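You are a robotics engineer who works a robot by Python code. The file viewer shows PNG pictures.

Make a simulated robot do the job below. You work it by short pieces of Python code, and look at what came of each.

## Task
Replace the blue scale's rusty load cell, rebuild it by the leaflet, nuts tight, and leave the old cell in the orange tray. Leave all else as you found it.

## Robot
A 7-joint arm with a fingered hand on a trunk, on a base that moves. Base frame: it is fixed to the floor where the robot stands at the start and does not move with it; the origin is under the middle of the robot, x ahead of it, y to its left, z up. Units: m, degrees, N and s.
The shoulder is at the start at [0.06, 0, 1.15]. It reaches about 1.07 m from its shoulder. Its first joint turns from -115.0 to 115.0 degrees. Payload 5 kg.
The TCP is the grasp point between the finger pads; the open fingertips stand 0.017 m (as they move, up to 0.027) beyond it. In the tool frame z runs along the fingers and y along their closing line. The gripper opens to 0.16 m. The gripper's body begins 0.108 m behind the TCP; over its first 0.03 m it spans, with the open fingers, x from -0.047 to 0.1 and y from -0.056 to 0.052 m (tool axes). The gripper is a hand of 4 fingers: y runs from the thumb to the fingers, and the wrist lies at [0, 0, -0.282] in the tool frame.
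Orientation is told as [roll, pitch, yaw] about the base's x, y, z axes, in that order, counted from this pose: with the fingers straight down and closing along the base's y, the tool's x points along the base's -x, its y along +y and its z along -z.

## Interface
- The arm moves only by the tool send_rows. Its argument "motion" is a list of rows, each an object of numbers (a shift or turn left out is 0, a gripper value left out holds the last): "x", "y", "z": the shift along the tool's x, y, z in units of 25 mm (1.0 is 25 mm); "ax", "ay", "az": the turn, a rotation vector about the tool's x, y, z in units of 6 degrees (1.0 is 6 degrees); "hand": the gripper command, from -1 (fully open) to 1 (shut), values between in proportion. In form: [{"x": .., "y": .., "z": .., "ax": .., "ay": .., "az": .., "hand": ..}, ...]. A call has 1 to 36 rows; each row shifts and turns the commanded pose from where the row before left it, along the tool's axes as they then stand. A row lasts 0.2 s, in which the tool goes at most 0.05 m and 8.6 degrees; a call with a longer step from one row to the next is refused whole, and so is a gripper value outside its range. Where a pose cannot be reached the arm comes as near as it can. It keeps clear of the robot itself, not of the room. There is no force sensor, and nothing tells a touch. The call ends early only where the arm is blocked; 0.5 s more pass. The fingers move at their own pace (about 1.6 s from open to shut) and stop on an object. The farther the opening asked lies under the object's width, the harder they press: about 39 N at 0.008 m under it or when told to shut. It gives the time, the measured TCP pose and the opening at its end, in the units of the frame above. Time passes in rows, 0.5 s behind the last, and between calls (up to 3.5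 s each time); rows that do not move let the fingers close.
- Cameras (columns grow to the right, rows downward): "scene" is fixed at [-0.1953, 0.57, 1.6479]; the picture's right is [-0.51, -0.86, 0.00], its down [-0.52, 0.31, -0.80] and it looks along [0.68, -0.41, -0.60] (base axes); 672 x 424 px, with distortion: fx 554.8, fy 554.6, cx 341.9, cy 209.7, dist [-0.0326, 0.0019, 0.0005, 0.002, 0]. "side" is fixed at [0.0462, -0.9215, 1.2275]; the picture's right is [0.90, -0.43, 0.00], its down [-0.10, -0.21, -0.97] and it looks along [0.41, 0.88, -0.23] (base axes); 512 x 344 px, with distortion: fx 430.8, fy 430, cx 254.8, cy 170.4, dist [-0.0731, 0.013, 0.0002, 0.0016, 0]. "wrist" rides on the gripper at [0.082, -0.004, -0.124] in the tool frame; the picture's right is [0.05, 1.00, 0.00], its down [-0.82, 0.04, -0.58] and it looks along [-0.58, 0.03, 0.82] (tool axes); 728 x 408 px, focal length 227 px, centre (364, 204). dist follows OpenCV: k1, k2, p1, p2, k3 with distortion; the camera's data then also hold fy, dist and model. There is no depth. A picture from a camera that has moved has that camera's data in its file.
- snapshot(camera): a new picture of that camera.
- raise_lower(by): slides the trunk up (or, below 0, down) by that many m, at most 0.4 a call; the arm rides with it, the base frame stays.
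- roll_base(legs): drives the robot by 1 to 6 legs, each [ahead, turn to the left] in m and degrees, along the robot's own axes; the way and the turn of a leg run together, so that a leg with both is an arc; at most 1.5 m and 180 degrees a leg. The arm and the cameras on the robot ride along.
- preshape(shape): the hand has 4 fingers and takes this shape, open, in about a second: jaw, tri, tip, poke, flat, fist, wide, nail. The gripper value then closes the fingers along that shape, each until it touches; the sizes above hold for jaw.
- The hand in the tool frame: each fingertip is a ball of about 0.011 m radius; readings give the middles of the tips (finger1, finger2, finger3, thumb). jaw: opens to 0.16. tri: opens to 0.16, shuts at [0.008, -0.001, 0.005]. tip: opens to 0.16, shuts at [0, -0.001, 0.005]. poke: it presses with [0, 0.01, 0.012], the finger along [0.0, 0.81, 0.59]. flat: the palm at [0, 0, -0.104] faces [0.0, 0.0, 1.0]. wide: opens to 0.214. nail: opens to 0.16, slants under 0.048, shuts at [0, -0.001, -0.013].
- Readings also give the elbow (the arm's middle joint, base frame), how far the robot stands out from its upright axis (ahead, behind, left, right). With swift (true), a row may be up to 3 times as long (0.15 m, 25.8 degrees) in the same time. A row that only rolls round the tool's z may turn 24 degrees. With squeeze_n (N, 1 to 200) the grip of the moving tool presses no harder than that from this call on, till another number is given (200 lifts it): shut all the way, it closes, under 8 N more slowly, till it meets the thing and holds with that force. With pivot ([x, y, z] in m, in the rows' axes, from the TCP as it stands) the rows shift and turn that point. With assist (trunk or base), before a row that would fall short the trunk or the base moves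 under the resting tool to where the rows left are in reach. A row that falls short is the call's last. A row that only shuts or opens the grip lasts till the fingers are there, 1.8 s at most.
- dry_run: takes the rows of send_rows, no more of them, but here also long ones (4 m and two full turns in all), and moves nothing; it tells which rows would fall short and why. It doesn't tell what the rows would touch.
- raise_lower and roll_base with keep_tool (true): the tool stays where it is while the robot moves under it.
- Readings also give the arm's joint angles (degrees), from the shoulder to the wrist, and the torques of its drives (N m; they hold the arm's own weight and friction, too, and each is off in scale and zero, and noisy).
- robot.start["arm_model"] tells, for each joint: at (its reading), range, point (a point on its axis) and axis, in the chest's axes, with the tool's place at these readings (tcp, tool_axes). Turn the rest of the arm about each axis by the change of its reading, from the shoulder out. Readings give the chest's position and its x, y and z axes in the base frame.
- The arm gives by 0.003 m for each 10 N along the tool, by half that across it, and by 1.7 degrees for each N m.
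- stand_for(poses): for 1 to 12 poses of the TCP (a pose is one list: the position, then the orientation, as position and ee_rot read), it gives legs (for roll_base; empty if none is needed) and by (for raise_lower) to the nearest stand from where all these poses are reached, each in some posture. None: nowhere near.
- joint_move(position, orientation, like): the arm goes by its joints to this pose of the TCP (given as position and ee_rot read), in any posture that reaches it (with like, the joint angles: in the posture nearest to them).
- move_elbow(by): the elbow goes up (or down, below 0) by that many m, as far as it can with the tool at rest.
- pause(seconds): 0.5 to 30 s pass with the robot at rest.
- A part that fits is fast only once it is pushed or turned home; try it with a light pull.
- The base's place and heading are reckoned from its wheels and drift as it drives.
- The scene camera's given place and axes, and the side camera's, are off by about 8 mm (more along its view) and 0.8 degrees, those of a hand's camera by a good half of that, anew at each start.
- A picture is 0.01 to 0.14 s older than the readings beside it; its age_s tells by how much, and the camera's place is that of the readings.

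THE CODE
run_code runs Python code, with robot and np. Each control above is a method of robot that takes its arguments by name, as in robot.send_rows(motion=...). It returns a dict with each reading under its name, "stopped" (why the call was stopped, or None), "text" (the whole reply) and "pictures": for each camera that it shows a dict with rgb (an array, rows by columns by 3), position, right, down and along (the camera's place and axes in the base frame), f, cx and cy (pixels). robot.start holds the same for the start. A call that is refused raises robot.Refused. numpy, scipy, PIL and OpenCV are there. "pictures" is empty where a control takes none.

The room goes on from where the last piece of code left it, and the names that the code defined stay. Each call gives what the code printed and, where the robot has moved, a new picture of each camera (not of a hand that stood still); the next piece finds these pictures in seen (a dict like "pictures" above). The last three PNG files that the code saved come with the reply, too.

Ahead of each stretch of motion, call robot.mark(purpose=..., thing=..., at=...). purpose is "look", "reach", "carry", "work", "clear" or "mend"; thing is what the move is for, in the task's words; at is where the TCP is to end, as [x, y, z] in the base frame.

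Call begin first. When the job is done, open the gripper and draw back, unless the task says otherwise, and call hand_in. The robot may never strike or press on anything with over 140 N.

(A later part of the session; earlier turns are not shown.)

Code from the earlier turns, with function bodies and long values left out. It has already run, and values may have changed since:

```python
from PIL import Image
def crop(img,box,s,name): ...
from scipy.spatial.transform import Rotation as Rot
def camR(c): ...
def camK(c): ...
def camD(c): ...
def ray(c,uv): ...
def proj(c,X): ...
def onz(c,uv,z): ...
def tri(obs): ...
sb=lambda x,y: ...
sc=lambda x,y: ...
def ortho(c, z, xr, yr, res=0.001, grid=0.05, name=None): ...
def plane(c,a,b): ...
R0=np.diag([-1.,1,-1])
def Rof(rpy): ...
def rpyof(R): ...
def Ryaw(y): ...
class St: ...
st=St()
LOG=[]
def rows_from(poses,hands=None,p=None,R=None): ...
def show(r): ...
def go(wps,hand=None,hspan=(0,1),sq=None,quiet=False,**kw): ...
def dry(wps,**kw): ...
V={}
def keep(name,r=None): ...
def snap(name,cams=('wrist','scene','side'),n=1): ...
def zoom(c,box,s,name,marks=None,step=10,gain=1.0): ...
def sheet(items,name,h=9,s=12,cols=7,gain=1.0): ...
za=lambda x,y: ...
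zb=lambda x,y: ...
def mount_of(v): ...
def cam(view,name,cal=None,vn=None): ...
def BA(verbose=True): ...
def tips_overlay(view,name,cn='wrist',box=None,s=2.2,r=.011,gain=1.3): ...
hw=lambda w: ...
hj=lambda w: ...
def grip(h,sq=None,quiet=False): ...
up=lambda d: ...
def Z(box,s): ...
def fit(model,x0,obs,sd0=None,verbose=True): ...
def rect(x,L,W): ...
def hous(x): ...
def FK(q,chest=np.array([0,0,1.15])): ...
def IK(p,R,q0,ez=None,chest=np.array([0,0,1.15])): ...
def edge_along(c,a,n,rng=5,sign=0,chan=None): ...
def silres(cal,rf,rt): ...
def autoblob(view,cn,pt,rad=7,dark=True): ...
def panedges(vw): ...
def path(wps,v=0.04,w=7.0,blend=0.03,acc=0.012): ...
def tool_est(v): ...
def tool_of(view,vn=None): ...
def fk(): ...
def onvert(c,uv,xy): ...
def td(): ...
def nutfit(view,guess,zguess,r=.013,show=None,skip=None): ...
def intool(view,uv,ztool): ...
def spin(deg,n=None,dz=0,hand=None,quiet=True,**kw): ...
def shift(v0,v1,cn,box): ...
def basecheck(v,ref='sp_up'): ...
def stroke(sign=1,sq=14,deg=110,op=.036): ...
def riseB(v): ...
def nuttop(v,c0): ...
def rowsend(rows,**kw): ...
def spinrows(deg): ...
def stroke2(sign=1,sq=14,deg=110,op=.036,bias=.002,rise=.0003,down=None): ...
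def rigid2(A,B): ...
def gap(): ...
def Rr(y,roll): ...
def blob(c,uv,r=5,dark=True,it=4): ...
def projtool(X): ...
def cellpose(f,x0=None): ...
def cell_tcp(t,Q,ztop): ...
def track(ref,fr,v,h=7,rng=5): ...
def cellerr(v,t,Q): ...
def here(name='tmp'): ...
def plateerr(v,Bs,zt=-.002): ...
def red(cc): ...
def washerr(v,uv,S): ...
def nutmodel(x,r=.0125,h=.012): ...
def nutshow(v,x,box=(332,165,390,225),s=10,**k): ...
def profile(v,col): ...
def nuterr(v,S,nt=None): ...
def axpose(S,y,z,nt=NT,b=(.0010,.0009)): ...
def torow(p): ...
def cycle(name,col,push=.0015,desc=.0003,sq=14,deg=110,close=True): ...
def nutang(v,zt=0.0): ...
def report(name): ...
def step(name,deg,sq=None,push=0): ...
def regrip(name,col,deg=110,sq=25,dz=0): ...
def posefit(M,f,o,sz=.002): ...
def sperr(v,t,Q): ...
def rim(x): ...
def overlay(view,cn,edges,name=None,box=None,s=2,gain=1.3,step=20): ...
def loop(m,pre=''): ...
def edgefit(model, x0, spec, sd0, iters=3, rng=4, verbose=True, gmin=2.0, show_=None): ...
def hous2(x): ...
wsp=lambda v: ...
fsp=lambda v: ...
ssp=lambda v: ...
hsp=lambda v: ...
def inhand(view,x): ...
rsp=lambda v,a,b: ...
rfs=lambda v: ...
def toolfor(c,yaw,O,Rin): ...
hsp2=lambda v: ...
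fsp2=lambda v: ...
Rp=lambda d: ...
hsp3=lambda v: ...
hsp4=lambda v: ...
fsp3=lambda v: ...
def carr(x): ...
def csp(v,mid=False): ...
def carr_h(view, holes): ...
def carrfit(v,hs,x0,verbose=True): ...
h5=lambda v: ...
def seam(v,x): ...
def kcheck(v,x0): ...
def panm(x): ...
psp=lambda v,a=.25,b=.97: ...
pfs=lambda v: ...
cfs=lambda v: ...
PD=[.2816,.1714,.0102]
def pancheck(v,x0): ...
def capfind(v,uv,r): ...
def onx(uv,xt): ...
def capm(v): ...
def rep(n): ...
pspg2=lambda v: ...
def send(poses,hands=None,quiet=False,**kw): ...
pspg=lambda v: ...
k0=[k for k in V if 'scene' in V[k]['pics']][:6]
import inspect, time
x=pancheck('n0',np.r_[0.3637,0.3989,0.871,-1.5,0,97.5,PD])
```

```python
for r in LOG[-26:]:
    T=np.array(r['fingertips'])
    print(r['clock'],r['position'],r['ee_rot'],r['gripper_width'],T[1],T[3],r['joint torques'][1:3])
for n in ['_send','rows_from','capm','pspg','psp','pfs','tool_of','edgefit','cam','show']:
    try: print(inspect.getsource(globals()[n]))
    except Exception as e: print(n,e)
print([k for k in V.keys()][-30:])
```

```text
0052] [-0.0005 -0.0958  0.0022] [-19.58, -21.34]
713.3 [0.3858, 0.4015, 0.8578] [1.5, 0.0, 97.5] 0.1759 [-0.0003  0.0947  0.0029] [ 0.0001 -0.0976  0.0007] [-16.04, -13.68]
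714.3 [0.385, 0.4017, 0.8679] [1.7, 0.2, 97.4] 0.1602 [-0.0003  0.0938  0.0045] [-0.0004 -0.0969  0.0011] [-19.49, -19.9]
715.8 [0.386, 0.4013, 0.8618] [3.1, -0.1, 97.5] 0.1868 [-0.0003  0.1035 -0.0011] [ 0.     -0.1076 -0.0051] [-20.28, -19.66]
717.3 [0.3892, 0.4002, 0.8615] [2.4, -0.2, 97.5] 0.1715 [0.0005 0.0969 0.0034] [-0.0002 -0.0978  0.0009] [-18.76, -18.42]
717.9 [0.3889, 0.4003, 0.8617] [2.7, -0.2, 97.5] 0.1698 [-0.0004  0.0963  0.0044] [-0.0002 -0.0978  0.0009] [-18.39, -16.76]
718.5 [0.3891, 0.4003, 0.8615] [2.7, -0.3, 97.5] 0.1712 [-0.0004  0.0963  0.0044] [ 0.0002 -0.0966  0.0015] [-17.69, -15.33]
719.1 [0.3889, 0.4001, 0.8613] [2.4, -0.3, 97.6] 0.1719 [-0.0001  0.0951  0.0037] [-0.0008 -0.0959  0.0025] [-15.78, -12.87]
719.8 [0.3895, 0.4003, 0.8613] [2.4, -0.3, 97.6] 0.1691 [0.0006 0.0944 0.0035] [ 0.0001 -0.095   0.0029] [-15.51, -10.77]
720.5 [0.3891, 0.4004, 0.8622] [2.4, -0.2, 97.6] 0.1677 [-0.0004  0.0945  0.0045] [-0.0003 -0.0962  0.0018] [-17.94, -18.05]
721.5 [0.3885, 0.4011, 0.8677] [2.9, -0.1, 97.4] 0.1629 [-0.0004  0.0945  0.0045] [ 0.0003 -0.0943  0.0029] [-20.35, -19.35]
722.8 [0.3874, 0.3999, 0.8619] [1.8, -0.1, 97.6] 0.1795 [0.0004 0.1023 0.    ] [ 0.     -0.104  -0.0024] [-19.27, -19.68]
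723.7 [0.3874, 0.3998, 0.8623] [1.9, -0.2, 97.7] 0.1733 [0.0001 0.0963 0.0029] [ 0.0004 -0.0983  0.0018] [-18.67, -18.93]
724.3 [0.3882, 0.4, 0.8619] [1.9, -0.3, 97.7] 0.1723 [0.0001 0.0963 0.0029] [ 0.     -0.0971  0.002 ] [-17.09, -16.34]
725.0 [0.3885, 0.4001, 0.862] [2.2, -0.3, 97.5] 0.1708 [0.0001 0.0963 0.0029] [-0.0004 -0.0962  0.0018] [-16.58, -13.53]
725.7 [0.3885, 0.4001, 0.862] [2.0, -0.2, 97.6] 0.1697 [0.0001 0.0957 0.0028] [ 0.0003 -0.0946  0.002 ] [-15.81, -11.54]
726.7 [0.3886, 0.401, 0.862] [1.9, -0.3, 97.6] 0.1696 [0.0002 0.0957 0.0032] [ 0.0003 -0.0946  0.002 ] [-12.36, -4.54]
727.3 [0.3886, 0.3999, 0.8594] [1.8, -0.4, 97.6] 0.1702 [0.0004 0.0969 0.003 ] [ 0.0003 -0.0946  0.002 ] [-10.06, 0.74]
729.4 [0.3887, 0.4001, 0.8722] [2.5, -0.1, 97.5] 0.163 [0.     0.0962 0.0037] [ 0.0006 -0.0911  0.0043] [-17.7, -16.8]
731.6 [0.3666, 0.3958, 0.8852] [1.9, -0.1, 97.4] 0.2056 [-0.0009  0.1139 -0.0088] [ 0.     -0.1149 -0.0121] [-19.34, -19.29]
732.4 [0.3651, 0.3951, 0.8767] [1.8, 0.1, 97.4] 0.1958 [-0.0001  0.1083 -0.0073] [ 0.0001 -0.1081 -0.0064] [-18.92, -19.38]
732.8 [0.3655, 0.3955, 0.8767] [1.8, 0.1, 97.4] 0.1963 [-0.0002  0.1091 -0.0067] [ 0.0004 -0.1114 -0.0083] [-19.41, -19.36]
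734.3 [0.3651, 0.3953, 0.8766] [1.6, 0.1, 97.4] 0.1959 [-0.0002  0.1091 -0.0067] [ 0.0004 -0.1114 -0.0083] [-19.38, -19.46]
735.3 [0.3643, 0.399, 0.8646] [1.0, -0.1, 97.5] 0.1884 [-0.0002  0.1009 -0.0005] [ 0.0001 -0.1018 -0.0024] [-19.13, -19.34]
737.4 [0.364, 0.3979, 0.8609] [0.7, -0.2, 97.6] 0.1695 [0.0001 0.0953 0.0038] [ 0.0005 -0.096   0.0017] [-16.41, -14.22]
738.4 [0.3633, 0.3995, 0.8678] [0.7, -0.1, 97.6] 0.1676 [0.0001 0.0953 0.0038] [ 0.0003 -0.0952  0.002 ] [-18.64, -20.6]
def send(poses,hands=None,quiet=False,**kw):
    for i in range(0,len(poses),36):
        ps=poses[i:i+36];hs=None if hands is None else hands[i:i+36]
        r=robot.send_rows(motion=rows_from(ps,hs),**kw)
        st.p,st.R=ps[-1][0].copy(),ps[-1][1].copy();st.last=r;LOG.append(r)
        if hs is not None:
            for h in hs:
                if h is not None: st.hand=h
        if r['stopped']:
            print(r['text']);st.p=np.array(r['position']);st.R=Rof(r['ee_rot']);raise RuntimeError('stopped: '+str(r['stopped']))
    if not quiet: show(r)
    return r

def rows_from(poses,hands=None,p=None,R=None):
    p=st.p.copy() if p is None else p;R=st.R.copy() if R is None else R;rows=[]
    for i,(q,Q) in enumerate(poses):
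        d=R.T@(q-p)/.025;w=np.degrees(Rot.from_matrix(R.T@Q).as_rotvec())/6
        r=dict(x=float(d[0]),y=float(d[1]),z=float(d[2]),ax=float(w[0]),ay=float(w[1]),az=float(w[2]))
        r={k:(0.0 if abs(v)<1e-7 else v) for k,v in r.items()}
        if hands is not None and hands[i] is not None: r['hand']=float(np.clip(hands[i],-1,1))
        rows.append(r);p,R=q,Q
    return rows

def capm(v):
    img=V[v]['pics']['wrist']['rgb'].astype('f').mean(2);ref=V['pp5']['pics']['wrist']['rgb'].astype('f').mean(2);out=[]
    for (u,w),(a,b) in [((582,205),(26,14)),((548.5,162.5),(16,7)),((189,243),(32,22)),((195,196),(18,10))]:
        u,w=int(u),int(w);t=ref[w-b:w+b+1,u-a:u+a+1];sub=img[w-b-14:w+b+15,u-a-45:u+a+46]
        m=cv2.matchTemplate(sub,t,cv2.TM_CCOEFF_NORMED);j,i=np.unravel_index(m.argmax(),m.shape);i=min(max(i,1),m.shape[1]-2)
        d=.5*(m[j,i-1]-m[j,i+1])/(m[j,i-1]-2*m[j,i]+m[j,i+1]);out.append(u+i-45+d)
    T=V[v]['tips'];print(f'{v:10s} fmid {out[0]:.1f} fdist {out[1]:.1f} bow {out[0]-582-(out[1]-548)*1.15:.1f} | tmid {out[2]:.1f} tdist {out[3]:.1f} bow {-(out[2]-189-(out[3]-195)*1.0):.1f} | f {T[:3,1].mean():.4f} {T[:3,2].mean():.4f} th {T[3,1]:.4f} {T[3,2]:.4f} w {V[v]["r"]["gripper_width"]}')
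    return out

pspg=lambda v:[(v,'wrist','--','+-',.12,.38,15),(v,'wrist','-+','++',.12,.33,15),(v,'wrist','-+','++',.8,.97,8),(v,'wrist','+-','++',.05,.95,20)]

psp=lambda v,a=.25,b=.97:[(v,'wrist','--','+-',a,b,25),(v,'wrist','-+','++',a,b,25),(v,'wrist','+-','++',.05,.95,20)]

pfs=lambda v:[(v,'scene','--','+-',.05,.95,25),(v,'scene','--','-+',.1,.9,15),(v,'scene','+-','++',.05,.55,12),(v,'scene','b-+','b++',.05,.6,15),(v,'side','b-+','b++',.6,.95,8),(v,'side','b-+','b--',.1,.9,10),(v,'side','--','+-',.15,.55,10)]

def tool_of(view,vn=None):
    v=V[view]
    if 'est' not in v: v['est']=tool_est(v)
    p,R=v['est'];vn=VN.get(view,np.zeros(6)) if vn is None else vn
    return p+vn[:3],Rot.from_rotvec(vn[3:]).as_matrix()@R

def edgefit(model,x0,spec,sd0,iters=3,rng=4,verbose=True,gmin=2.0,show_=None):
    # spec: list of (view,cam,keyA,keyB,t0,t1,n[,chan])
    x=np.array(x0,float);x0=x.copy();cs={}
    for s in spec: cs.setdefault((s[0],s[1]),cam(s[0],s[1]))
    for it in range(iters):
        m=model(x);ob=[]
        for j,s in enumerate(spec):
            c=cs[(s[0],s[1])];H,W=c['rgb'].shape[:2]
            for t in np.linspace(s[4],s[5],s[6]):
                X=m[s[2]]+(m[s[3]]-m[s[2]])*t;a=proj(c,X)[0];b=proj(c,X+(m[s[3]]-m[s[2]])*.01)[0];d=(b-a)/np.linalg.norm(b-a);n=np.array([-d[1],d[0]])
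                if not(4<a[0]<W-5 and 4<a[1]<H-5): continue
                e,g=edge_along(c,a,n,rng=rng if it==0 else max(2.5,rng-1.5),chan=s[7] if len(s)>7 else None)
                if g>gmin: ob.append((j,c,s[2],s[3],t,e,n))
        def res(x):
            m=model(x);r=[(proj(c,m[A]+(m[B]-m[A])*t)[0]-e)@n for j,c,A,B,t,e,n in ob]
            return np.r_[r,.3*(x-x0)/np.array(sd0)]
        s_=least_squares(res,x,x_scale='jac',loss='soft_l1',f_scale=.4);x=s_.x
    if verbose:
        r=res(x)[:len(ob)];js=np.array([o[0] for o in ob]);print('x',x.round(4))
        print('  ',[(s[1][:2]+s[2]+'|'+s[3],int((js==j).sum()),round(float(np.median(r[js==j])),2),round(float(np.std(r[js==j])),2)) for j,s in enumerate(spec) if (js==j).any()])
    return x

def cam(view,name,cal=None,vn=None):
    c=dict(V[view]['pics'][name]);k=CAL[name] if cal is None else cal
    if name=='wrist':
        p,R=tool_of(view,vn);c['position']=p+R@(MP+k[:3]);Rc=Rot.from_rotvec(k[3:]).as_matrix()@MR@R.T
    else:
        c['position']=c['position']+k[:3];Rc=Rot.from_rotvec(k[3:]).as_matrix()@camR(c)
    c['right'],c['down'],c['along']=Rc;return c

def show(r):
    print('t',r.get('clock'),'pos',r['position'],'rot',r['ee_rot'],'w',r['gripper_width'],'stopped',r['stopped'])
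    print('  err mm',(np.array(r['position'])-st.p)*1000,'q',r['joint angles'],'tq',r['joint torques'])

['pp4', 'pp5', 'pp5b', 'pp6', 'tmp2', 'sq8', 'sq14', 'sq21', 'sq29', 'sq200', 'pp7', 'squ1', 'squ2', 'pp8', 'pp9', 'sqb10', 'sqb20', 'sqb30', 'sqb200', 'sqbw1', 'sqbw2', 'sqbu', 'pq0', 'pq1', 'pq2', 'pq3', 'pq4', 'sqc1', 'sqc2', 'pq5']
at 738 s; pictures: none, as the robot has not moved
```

```python
YP=97.6
ux=np.array([np.sin(np.radians(YP)),-np.cos(np.radians(YP)),0])  # toward thumb
print(ux)
pg=np.array([0.3646,0.3989,0])+ux*0.009; pg[2]=0.8625
R1=Rr(YP,1.3)
piv=np.array([0.3637,0.3989,0.866])+ux*(0.009+0.0857-0.013)
def rolled(a,p0=pg,R0_=R1,piv=piv):
    ax=R0_[:,0].copy();ax[2]=0;ax/=np.linalg.norm(ax)
    # sign so that fingers go up
    Q=Rot.from_rotvec(ax*np.radians(a)).as_matrix()
    if (Q@R0_[:,1])[2]<R0_[2,1]: Q=Q.T
    return piv+Q@(p0-piv),Q@R0_
for a in (0,12,24,35):
    p,R=rolled(a);print(a,p.round(4),rpyof(R),'wrist',(p-R[:,2]*.282).round(3),'thumb',(p+R@[0,-.0953,.002]).round(4))
p35,R35=rolled(35)
wps=[rolled(0),rolled(12),rolled(24),rolled(35)]
dry(wps)
def W(x,y,z,yaw,roll): return (np.array([x,y,z]),Rr(yaw,roll))
carry=[W(0.375,0.38,0.94,95,40),W(0.39,0.25,1.0,65,42),W(0.47,0.03,1.02,20,42),W(0.578,-0.13,1.0,-2,42),W(0.578,-0.135,0.985,-2,35),W(0.578,-0.125,0.947,-2,11),W(0.578,-0.122,0.93,-2,1.3)]
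for p,R in carry: print(p,'wrist',(p-R[:,2]*.282).round(3))
r=dry(wps+carry)
```

```text
[0.9912 0.1323 0.    ]
0 [0.3735 0.4001 0.8625] [ 1.3  0.  97.6] wrist [0.38  0.401 1.144] thumb [0.4679 0.4127 0.8583]
12 [0.3744 0.4002 0.8775] [13.3  0.  97.6] wrist [0.439 0.409 1.152] thumb [0.4658 0.4124 0.8536]
24 [0.3783 0.4007 0.892 ] [25.3  0.  97.6] wrist [0.498 0.417 1.147] thumb [0.4628 0.412  0.8495]
35 [0.3844 0.4015 0.9043] [36.3  0.  97.6] wrist [0.55  0.424 1.132] thumb [0.4594 0.4115 0.8463]
9 every row is in reach
fingertips at the last pose, as now bent (base frame): [[0.31, 0.361, 0.956], [0.306, 0.39, 0.956], [0.302, 0.42, 0.956], [0.459, 0.411, 0.845]]
[0.375 0.38  0.94 ] wrist [0.556 0.396 1.156]
[0.39 0.25 1.  ] wrist [0.561 0.17  1.21 ]
[0.47 0.03 1.02] wrist [ 0.535 -0.147  1.23 ]
[ 0.578 -0.13   1.   ] wrist [ 0.571 -0.319  1.21 ]
[ 0.578 -0.135  0.985] wrist [ 0.572 -0.297  1.216]
[ 0.578 -0.125  0.947] wrist [ 0.576 -0.179  1.224]
[ 0.578 -0.122  0.93 ] wrist [ 0.578 -0.128  1.212]
31 every row is in reach
fingertips at the last pose, as now bent (base frame): [[0.552, -0.026, 0.927], [0.582, -0.027, 0.927], [0.612, -0.028, 0.927], [0.575, -0.217, 0.924]]
at 738 s; pictures: scene, wrist, side
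```

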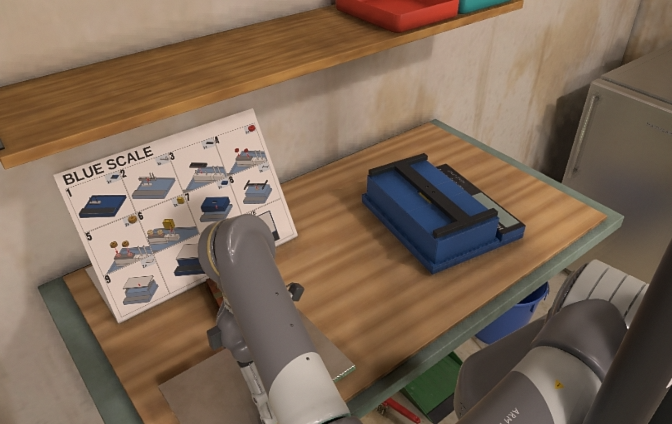

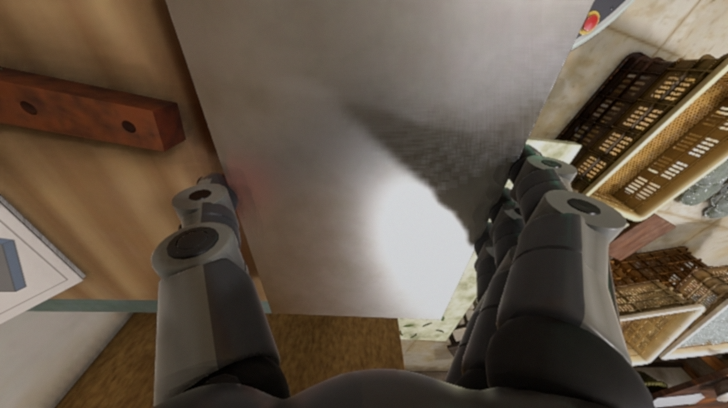

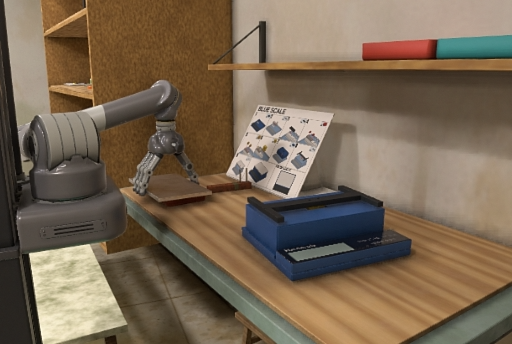

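```python
robot.mark(purpose='mend',thing='pan',at=[0.3735,0.4001,0.8655])
pA=pg.copy();pA[2]=0.8672
go([(pA,Rr(YP,0.6))],v=0.003)
td()
pB=pg.copy();pB[2]=0.8656
go([(pB,Rr(YP,1.45))],hand=hw(0.186),hspan=(0,.4),v=0.0006)
td()
snap('pr0',n=2)
x=pancheck('pr0',np.r_[0.3726,0.400,0.8686,0,0,97.5,PD])
```

```text
t 739.4 pos [0.372, 0.3993, 0.8668] rot [-0.2, -0.1, 97.7] w 0.1653 stopped None
  err mm [-1.5209 -0.7903 -0.4   ] q [-105.8, 99.1, -104.6, 110.6, 43.1, 135.6, 118.6] tq [1.79, -17.98, -19.01, 0.65, 0.04, -0.39, -0.1]
  f2 [0.0001 0.0953 0.0038] thumb [ 0.0003 -0.0952  0.002 ] gap 0.1679 idle [0.0936 0.0045]
t 740.5 pos [0.3732, 0.4003, 0.8642] rot [1.0, -0.1, 97.6] w 0.1827 stopped None
  err mm [-0.3209  0.2097 -1.4   ] q [-105.0, 98.3, -103.8, 109.5, 42.3, 135.8, 118.4] tq [1.28, -19.87, -19.4, 0.72, -0.1, 0.08, -0.1]
  f2 [-0.0003  0.1018 -0.0009] thumb [ 0.     -0.1035 -0.002 ] gap 0.1827 idle [ 0.1016 -0.0014]
x [ 0.3733  0.3989  0.8693 -0.0487  0.024  97.4916  0.2816  0.1714  0.0102]
   [('wr--|+-', 11, -0.03, 0.1), ('wr-+|++', 13, 0.11, 0.28), ('wr-+|++', 8, -0.05, 0.08), ('wr+-|++', 20, -0.12, 0.24)]
[ 1.3752 -0.0685 -4.5856]
[[ -28.4  101.7   -1.3]
 [   1.5  101.9   -1.7]
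 [  30.6  103.6   -0.3]
 [   1.6 -103.4   -4.5]]
at 740 s; pictures: scene, wrist, side
```

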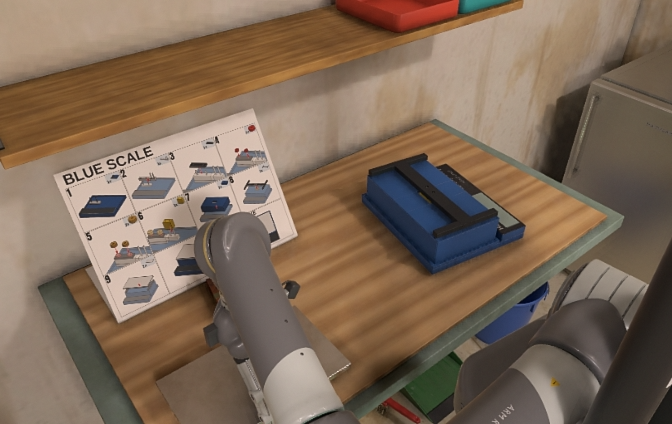

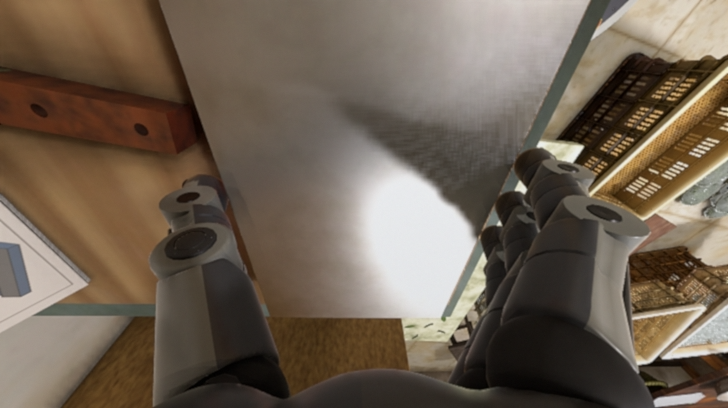

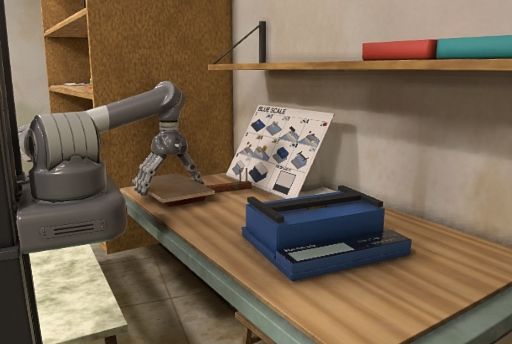

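```python
for v in ['pq3','pq4','sqc1','sqc2','pq5','pr0']:
    p,R=tool_of(v);print(v,p.round(4),rpyof(R),'cmd',V[v]['pc'].round(4),rpyof(V[v]['Rc']),V[v]['r']['ee_rot'])
ims=[zoom(V[v]['pics']['side'],(130,165,240,215),8,None,gain=1.6) for v in ['pq5','pr0']]
Image.fromarray(np.vstack(ims)).save('a.png')
```

```text
pq3 [0.3657 0.3958 0.8774] [ 1.7699  0.0299 97.4751] cmd [0.3652 0.4003 0.8658] [ 1.    0.   97.65] [1.8, 0.1, 97.4]
pq4 [0.3644 0.3991 0.8647] [ 0.9716 -0.1308 97.4982] cmd [0.3648 0.3998 0.8655] [ 1.    0.   97.65] [1.0, -0.1, 97.5]
sqc1 [0.3641 0.3985 0.8618] [ 0.7629 -0.2121 97.6194] cmd [0.3646 0.3989 0.8589] [ 1.    0.   97.65] [0.7, -0.2, 97.6]
sqc2 [0.3636 0.3989 0.8681] [ 0.7129 -0.1108 97.5449] cmd [0.3646 0.3989 0.8694] [ 1.    0.   97.65] [0.7, -0.1, 97.6]
pq5 [0.3636 0.3989 0.8681] [ 0.7129 -0.1108 97.5449] cmd [0.3646 0.3989 0.8694] [ 1.    0.   97.65] [0.7, -0.1, 97.6]
pr0 [0.3729 0.4003 0.8648] [ 1.04   -0.0645 97.6101] cmd [0.3735 0.4001 0.8656] [ 1.45  0.   97.6 ] [1.0, -0.1, 97.6]
at 740 s; pictures: a.png
```

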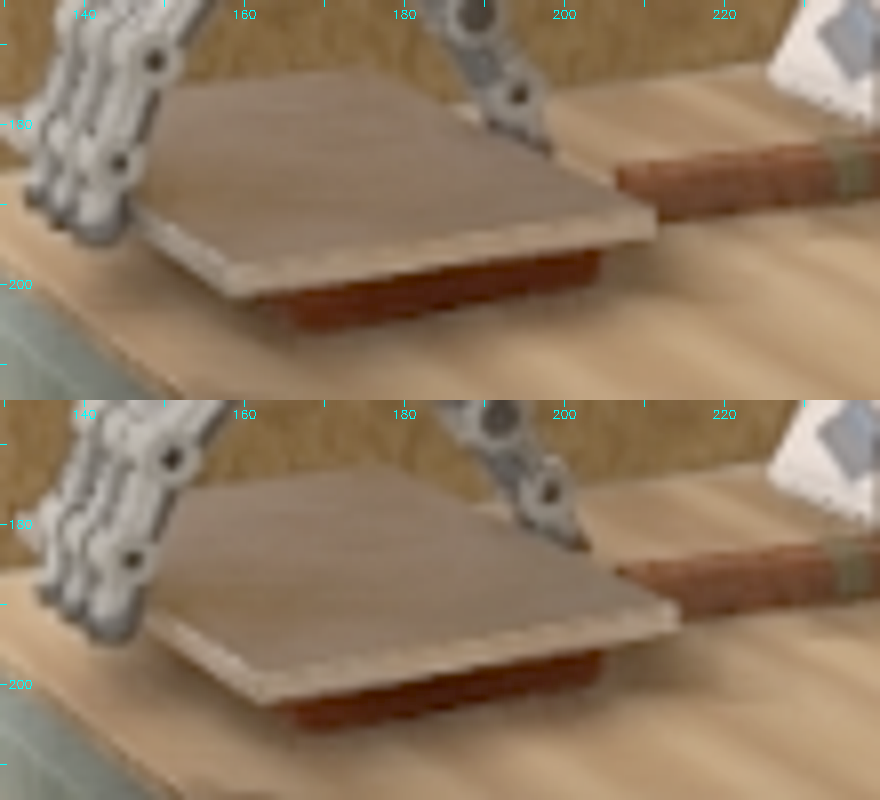

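```python
robot.mark(purpose='reach',thing='pan',at=[0.3737,0.399,0.860])
RP5=Rr(97.6,1.8)
p0=np.array([0.3738,0.3991,0.8645])
poses=[(p0,RP5)]+[(p0-np.array([0,0,0.0053*k/7]),RP5) for k in range(1,8)]
send(poses,[st.hand]+[1.0]*7,squeeze_n=200)
td();rep('d1')
x=pancheck('sqd1',np.r_[0.3733,0.3989,0.8686,0,0,97.5,PD])
```

```text
t 743.2 pos [0.3738, 0.398, 0.8626] rot [1.6, 0.0, 97.6] w 0.1685 stopped None
  err mm [ 0.  -1.1  3.4] q [-104.6, 98.1, -103.3, 109.2, 42.2, 135.8, 118.2] tq [1.24, -15.66, -13.08, 0.31, 0.1, 0.22, -0.1]
  f2 [-0.0004  0.0949  0.0029] thumb [-0.0004 -0.0958  0.0025] gap 0.1681 idle [0.0948 0.0032]
d1 est z 0.8626 cmd 0.8592 roll 1.60 [-15.66, -13.08]
tmp2       fmid 582.1 fdist 551.9 bow -4.4 | tmid 190.1 tdist 198.1 bow 1.9 | f 0.0950 0.0029 th -0.0958 0.0025 w 0.1685
x [ 0.3735  0.3983  0.8685 -0.239   0.1259 97.482   0.2816  0.1714  0.0102]
   [('wr--|+-', 12, -0.01, 0.1), ('wr-+|++', 13, 0.01, 0.43), ('wr-+|++', 8, -0.0, 0.09), ('wr+-|++', 20, -0.01, 0.38)]
[ 0.0625  0.7909 -5.863 ]
[[-30.4  94.2  -6.1]
 [  0.3  94.3  -5.7]
 [ 29.8  94.9  -5.3]
 [  0.6 -96.3 -11.5]]
at 743 s; pictures: scene, wrist, side
```

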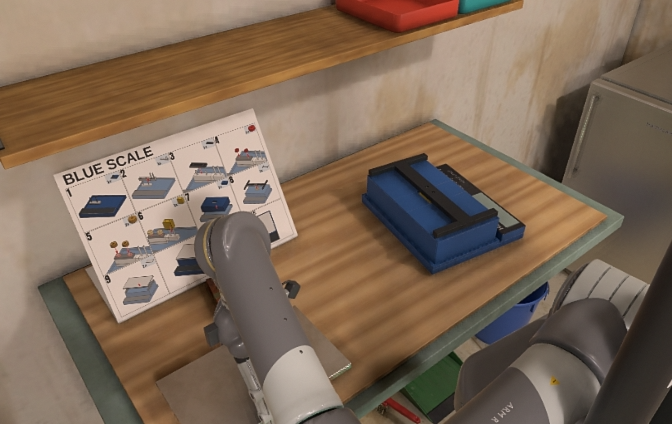

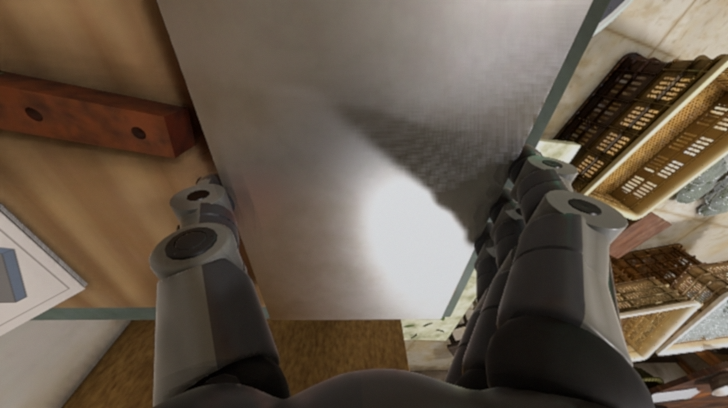

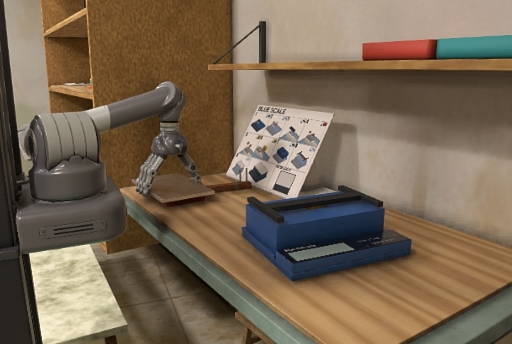

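```python
robot.mark(purpose='mend',thing='pan',at=[0.3733,0.399,0.860])
RP5=Rr(97.6,1.25)
p0=np.array([0.3735,0.3992,0.8645])
send([(st.p+(p0-st.p)*k/4,RP5) for k in range(1,5)],[hw(0.186)]*4)
td();here('h1');p,R=tool_of('h1');print(p,rpyof(R))
```

```text
t 744.4 pos [0.3731, 0.3976, 0.8635] rot [1.1, 0.1, 97.6] w 0.1874 stopped None
  err mm [-0.4 -1.6 -1. ] q [-104.9, 99.3, -103.9, 109.7, 42.3, 136.7, 117.7] tq [1.0, -19.87, -19.39, 1.15, -0.04, -0.05, -0.09]
  f2 [-0.0001  0.1043 -0.0017] thumb [-0.0004 -0.1061 -0.004 ] gap 0.1878 idle [ 0.1042 -0.0024]
[0.3733 0.3983 0.8627] [ 1.1125  0.1622 97.5881]
at 744 s; pictures: scene, wrist, side
```

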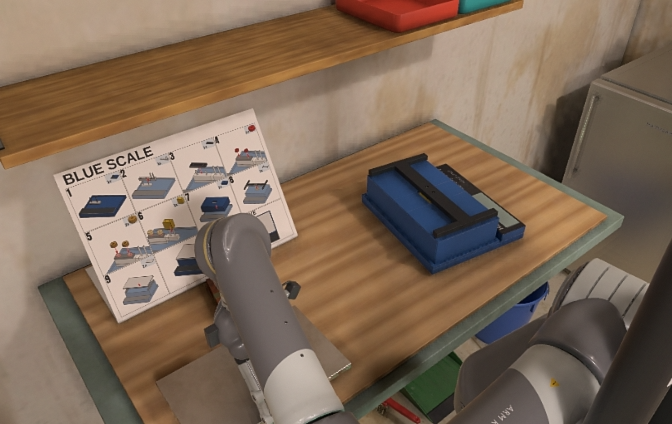

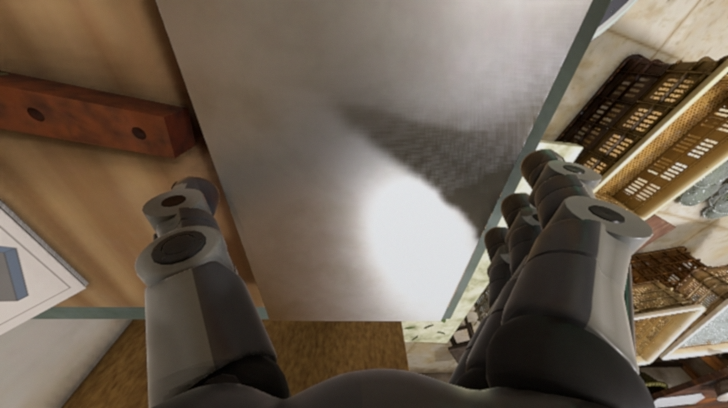

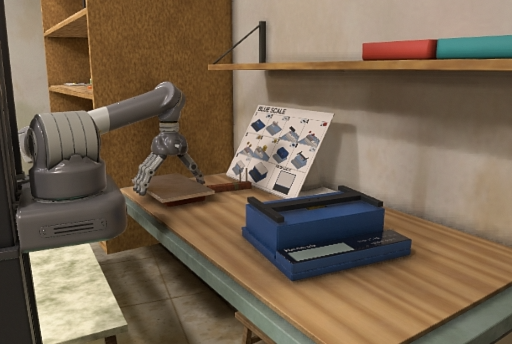

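```python
robot.mark(purpose='reach',thing='pan',at=[0.3735,0.3992,0.860])
poses=[(p0-np.array([0,0,0.005*k/7]),RP5) for k in range(1,8)]
send(poses,[1.0]*7,squeeze_n=200)
td();rep('e1')
x=pancheck('sqe1',np.r_[0.3733,0.3989,0.8686,0,0,97.5,PD])
```

```text
t 746.8 pos [0.3736, 0.3988, 0.8621] rot [0.9, 0.1, 97.7] w 0.163 stopped None
  err mm [ 0.1 -0.4  2.6] q [-105.1, 99.4, -104.1, 109.8, 42.5, 136.7, 117.8] tq [0.66, -16.07, -11.02, 0.67, -0.24, -0.38, -0.11]
  f2 [-0.0012  0.0941  0.004 ] thumb [ 0.     -0.0967  0.0011] gap 0.1682 idle [0.0939 0.0036]
e1 est z 0.8629 cmd 0.8595 roll 0.89 [-16.07, -11.02]
tmp2       fmid 583.9 fdist 548.6 bow 1.2 | tmid 188.3 tdist 195.9 bow 1.6 | f 0.0941 0.0040 th -0.0967 0.0011 w 0.163
x [ 0.3736  0.3987  0.8683 -0.2556  0.0803 97.5833  0.2816  0.1714  0.0102]
   [('wr--|+-', 12, -0.02, 0.11), ('wr-+|++', 13, -0.0, 0.27), ('wr-+|++', 8, -0.05, 0.07), ('wr+-|++', 20, -0.04, 0.31)]
[ 0.5992 -0.5    -5.4397]
[[-30.1  94.5  -7.2]
 [  1.7  94.8  -7.5]
 [ 30.5  94.9  -7.8]
 [  0.7 -96.   -8.5]]
at 747 s; pictures: scene, wrist, side
```

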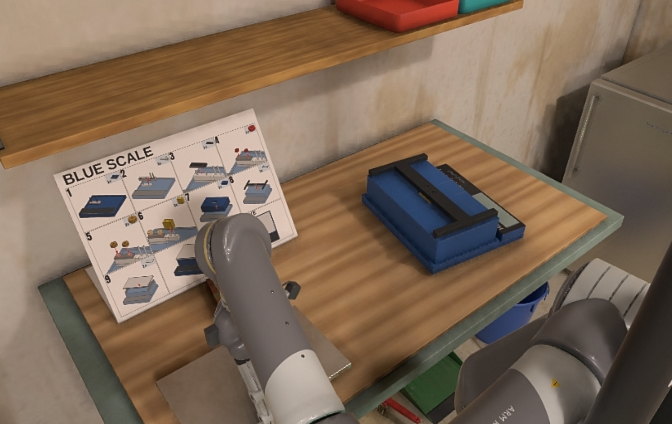

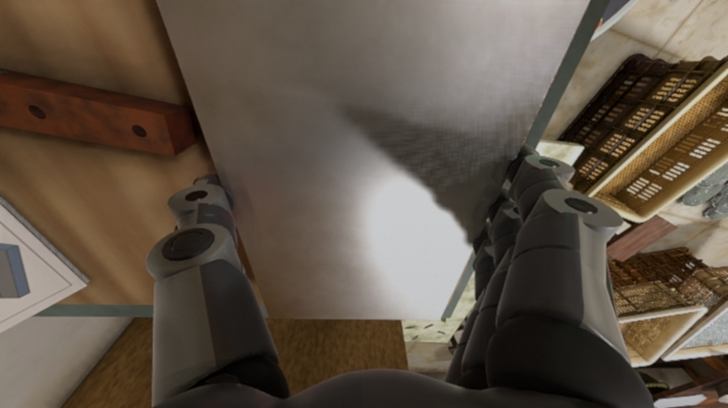

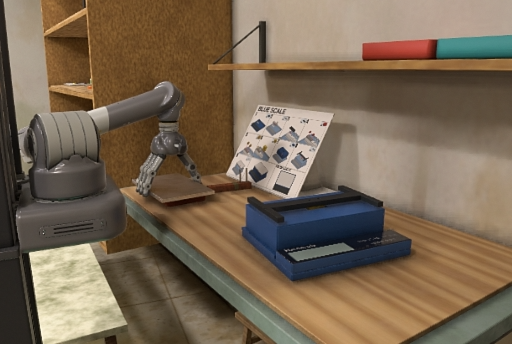

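```python
for v in ['pp5','sq200','squ1','squ2','sqb200','sqbu','sqc1','sqc2','sqd1','sqe1']:
    try: capm(v)
    except Exception as e: print(v,e)
print([k for k in V.keys() if k.startswith('p')])
```

```text
pp5        fmid 582.0 fdist 548.0 bow -0.0 | tmid 189.0 tdist 195.0 bow -0.0 | f 0.0932 0.0041 th -0.0969 0.0011 w 0.1602
sq200      fmid 579.6 fdist 551.8 bow -6.8 | tmid 191.2 tdist 197.8 bow 0.6 | f 0.0947 0.0033 th -0.0950 0.0029 w 0.1691
squ1       fmid 579.4 fdist 550.6 bow -5.5 | tmid 190.9 tdist 198.1 bow 1.2 | f 0.0949 0.0039 th -0.0962 0.0018 w 0.1677
squ2       fmid 582.3 fdist 548.5 bow -0.3 | tmid 190.1 tdist 200.8 bow 4.7 | f 0.0949 0.0039 th -0.0943 0.0029 w 0.1629
sqb200     fmid 581.9 fdist 552.7 bow -5.6 | tmid 192.8 tdist 198.4 bow -0.4 | f 0.0960 0.0031 th -0.0946 0.0020 w 0.1697
sqbu       fmid 572.5 fdist 534.3 bow 6.2 | tmid 214.6 tdist 236.3 bow 15.8 | f 0.0957 0.0040 th -0.0911 0.0043 w 0.163
sqc1       fmid 584.4 fdist 552.5 bow -2.8 | tmid 192.1 tdist 197.9 bow -0.1 | f 0.0951 0.0033 th -0.0960 0.0017 w 0.1695
sqc2       fmid 583.0 fdist 550.2 bow -1.5 | tmid 192.3 tdist 199.7 bow 1.5 | f 0.0952 0.0040 th -0.0952 0.0020 w 0.1676
sqd1       fmid 582.1 fdist 551.9 bow -4.4 | tmid 190.1 tdist 198.1 bow 1.9 | f 0.0950 0.0029 th -0.0958 0.0025 w 0.1685
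sqe1       fmid 583.9 fdist 548.6 bow 1.2 | tmid 188.3 tdist 195.9 bow 1.6 | f 0.0941 0.0040 th -0.0967 0.0011 w 0.163
['pan_grip', 'pan_up', 'pan_grip2', 'pan_up2', 'pan_rel', 'pan_grip3', 'pan_up3', 'pan_grip4', 'pan_up4', 'pan_l', 'pan_grip5', 'pan_up5', 'pan_up6', 'pan_up7', 'pan_t0', 'pan_t1', 'pan_t2', 'p0', 'p1', 'p2', 'p3', 'p4', 'p5', 'p6', 'p7', 'p8', 'p9', 'pp0', 'pp1', 'pp2', 'pp3', 'pp4', 'pp5', 'pp5b', 'pp6', 'pp7', 'pp8', 'pp9', 'pq0', 'pq1', 'pq2', 'pq3', 'pq4', 'pq5', 'pr0']
at 747 s; pictures: none, as the robot has not moved
```

```python
robot.mark(purpose='carry',thing='pan',at=[0.384,0.401,0.906])
PB=np.array([0.3735,0.3992,0.8643])
PIV=np.array([0.3736,0.3987,0.8672])+ux*(0.0857-0.0135)
def rl(a,dz=0):
    p,R=rolled(a,PB,RP5,PIV);return p+np.array([0,0,dz]),R
poses=[(st.p+(PB-st.p)*k/3,RP5) for k in (1,2,3)]+[rl(a) for a in (0.5,1.2,2.0,2.6,3.0)]
send(poses)
td();rep('e2')
x=pancheck('sqe2',np.r_[0.3736,0.3987,0.872,2.5,0,97.5,PD])
```

```text
t 748.9 pos [0.373, 0.3991, 0.8662] rot [3.1, 0.1, 97.7] w 0.1629 stopped None
  err mm [-0.4477 -0.093  -1.8844] q [-103.8, 96.8, -102.8, 108.3, 40.2, 137.0, 117.0] tq [1.26, -19.39, -18.02, 0.67, -0.41, -0.07, -0.18]
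  f2 [0.0003 0.0934 0.0035] thumb [ 0.     -0.0967  0.0011] gap 0.1675 idle [0.0932 0.0048]
e2 est z 0.8666 cmd 0.8681 roll 3.16 [-19.39, -18.02]
tmp2       fmid 580.2 fdist 542.7 bow 4.2 | tmid 186.9 tdist 196.1 bow 3.2 | f 0.0936 0.0042 th -0.0967 0.0011 w 0.1629
x [ 0.3733  0.4     0.8723  1.7455  0.8157 97.1995  0.2816  0.1714  0.0102]
   [('wr--|+-', 12, 0.01, 0.08), ('wr-+|++', 14, 0.1, 0.71), ('wr-+|++', 8, -0.06, 0.17), ('wr+-|++', 20, -0.02, 0.58)]
[-0.4807  0.1846 -5.6775]
[[-31.   93.   -8.6]
 [ -1.4  93.4  -6.9]
 [ 28.9  94.5  -7.2]
 [  0.4 -96.7  -9.2]]
at 749 s; pictures: scene, wrist, side
```

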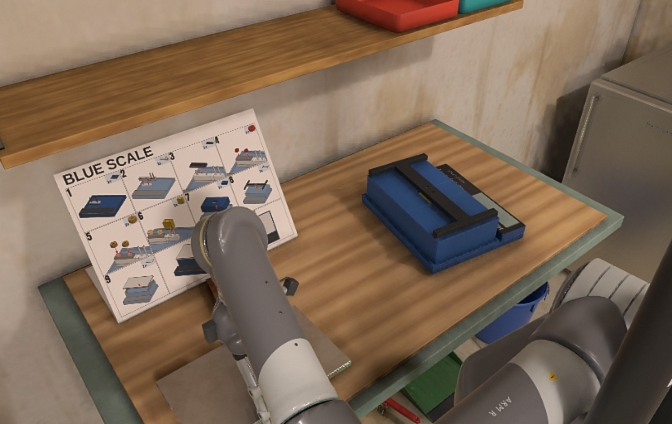

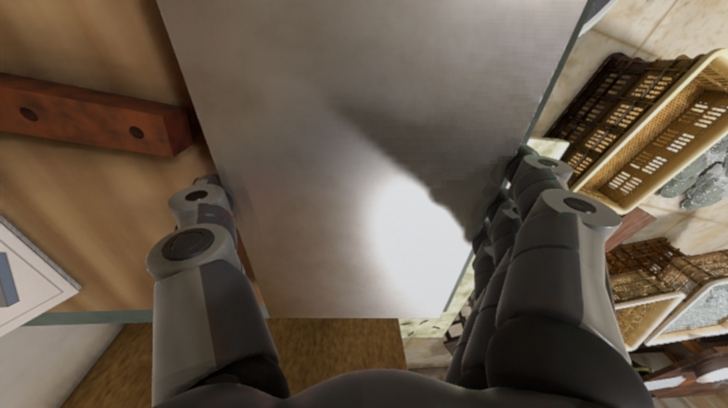

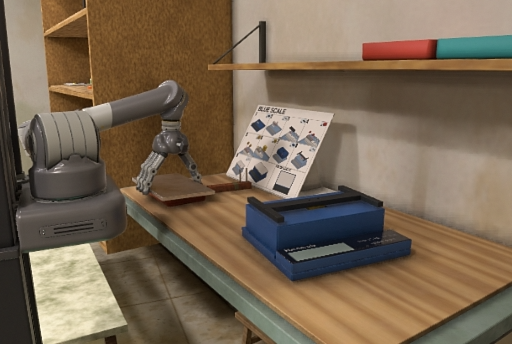

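```python
snap('e2b',n=3)
ims=[np.hstack([zoom(V[v]['pics']['wrist'],(140,140,290,330),3.5,None,gain=1.7,step=20),zoom(V[v]['pics']['wrist'],(430,130,630,320),3.5,None,gain=1.9,step=20)]) for v in ['sqe1','e2b']]
Image.fromarray(np.vstack(ims)).save('a.png')
ims=[zoom(V[v]['pics']['side'],(125,160,240,215),8,None,gain=1.6) for v in ['pr0','e2b']]
Image.fromarray(np.vstack(ims)).save('b.png')
capm('e2b')
```

```text
e2b        fmid 580.2 fdist 542.7 bow 4.2 | tmid 186.9 tdist 196.1 bow 3.2 | f 0.0936 0.0042 th -0.0967 0.0011 w 0.1629
at 749 s; pictures: a.png, b.png
```

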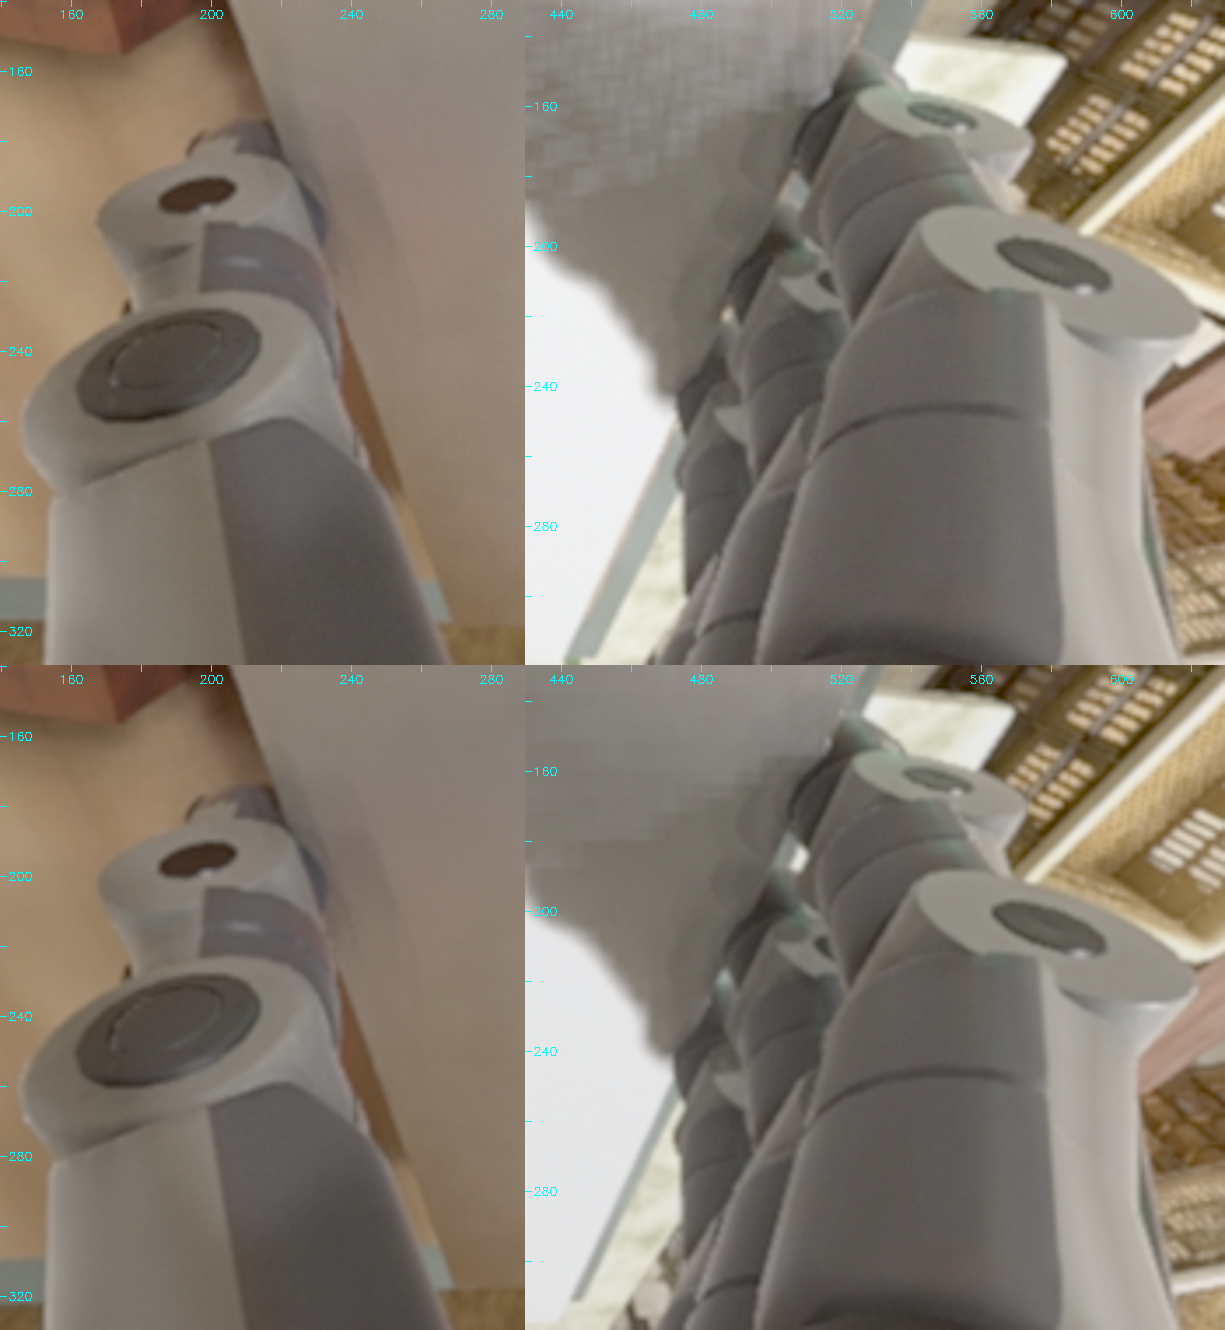

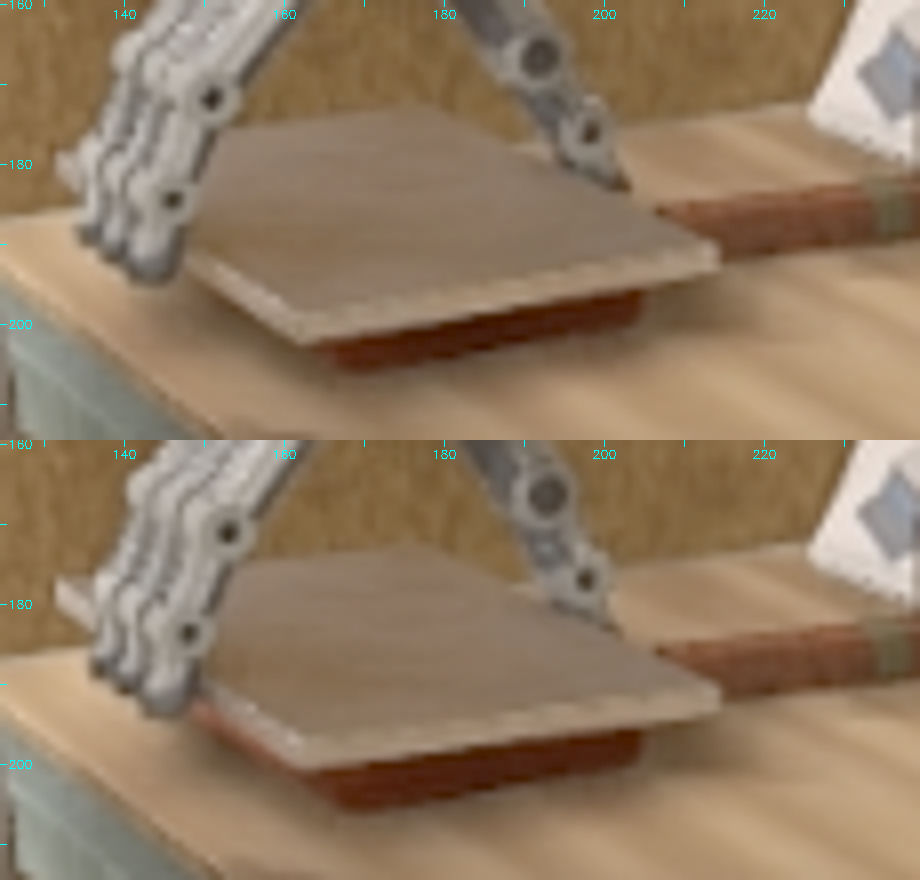

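```python
def ease(a,b,n): return [a+(b-a)*(1-np.cos(np.pi*k/n))/2 for k in range(1,n+1)]
send([rl(a) for a in ease(3,17,9)])
td();rep('e3')
def panpred(view,O=np.array([0,0,-0.0055]),Rin=None):
    p,R=tool_of(view);Rp=R@(RIN if Rin is None else Rin)
    return np.r_[p+R@O,Rot.from_matrix(Rp).as_euler('xyz',degrees=True),PD]
_,RIN=inhand('sqe1',np.r_[0.3736,0.3987,0.8683,-0.2,0.05,97.58,PD])
x=pancheck('sqe3',panpred('sqe3'))
print(rpyof(inhand('sqe3',x)[1]@RIN.T@R0.T) if False else np.degrees(Rot.from_matrix(inhand('sqe3',x)[1]@RIN.T).as_rotvec()))
snap('e3b',n=2)
zoom(V['e3b']['pics']['side'],(125,140,250,215),8,'b.png',gain=1.6);
```

```text
t 750.8 pos [0.3764, 0.3987, 0.8846] rot [17.5, -0.1, 97.8] w 0.1631 stopped None
  err mm [ 0.6119 -0.8053 -0.9456] q [-95.0, 83.8, -92.9, 97.0, 25.8, 140.8, 114.9] tq [-0.15, -21.26, -18.21, -0.67, -0.2, 0.76, -0.04]
  f2 [0.0003 0.0934 0.0035] thumb [ 0.     -0.0967  0.0011] gap 0.1675 idle [0.0932 0.0048]
e3 est z 0.8845 cmd 0.8855 roll 17.47 [-21.26, -18.21]
tmp2       fmid 578.5 fdist 537.4 bow 8.7 | tmid 188.4 tdist 196.0 bow 1.7 | f 0.0935 0.0041 th -0.0967 0.0011 w 0.1631
x [ 0.3788  0.3992  0.888  16.4399  0.1658 97.7704  0.2816  0.1714  0.0102]
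   [('wr--|+-', 12, 0.0, 0.05), ('wr-+|++', 13, 0.27, 0.66), ('wr-+|++', 8, 0.0, 0.56), ('wr+-|++', 20, -0.01, 0.34)]
[ 0.3551 -1.2956 -4.0924]
[[-29.6  94.6  -7.3]
 [  0.   94.8  -5.9]
 [ 30.2  95.2  -6.3]
 [  0.4 -95.3  -6.9]]
[-0.0595  0.2865 -0.0426]
at 751 s; pictures: scene, wrist, side, b.png
```

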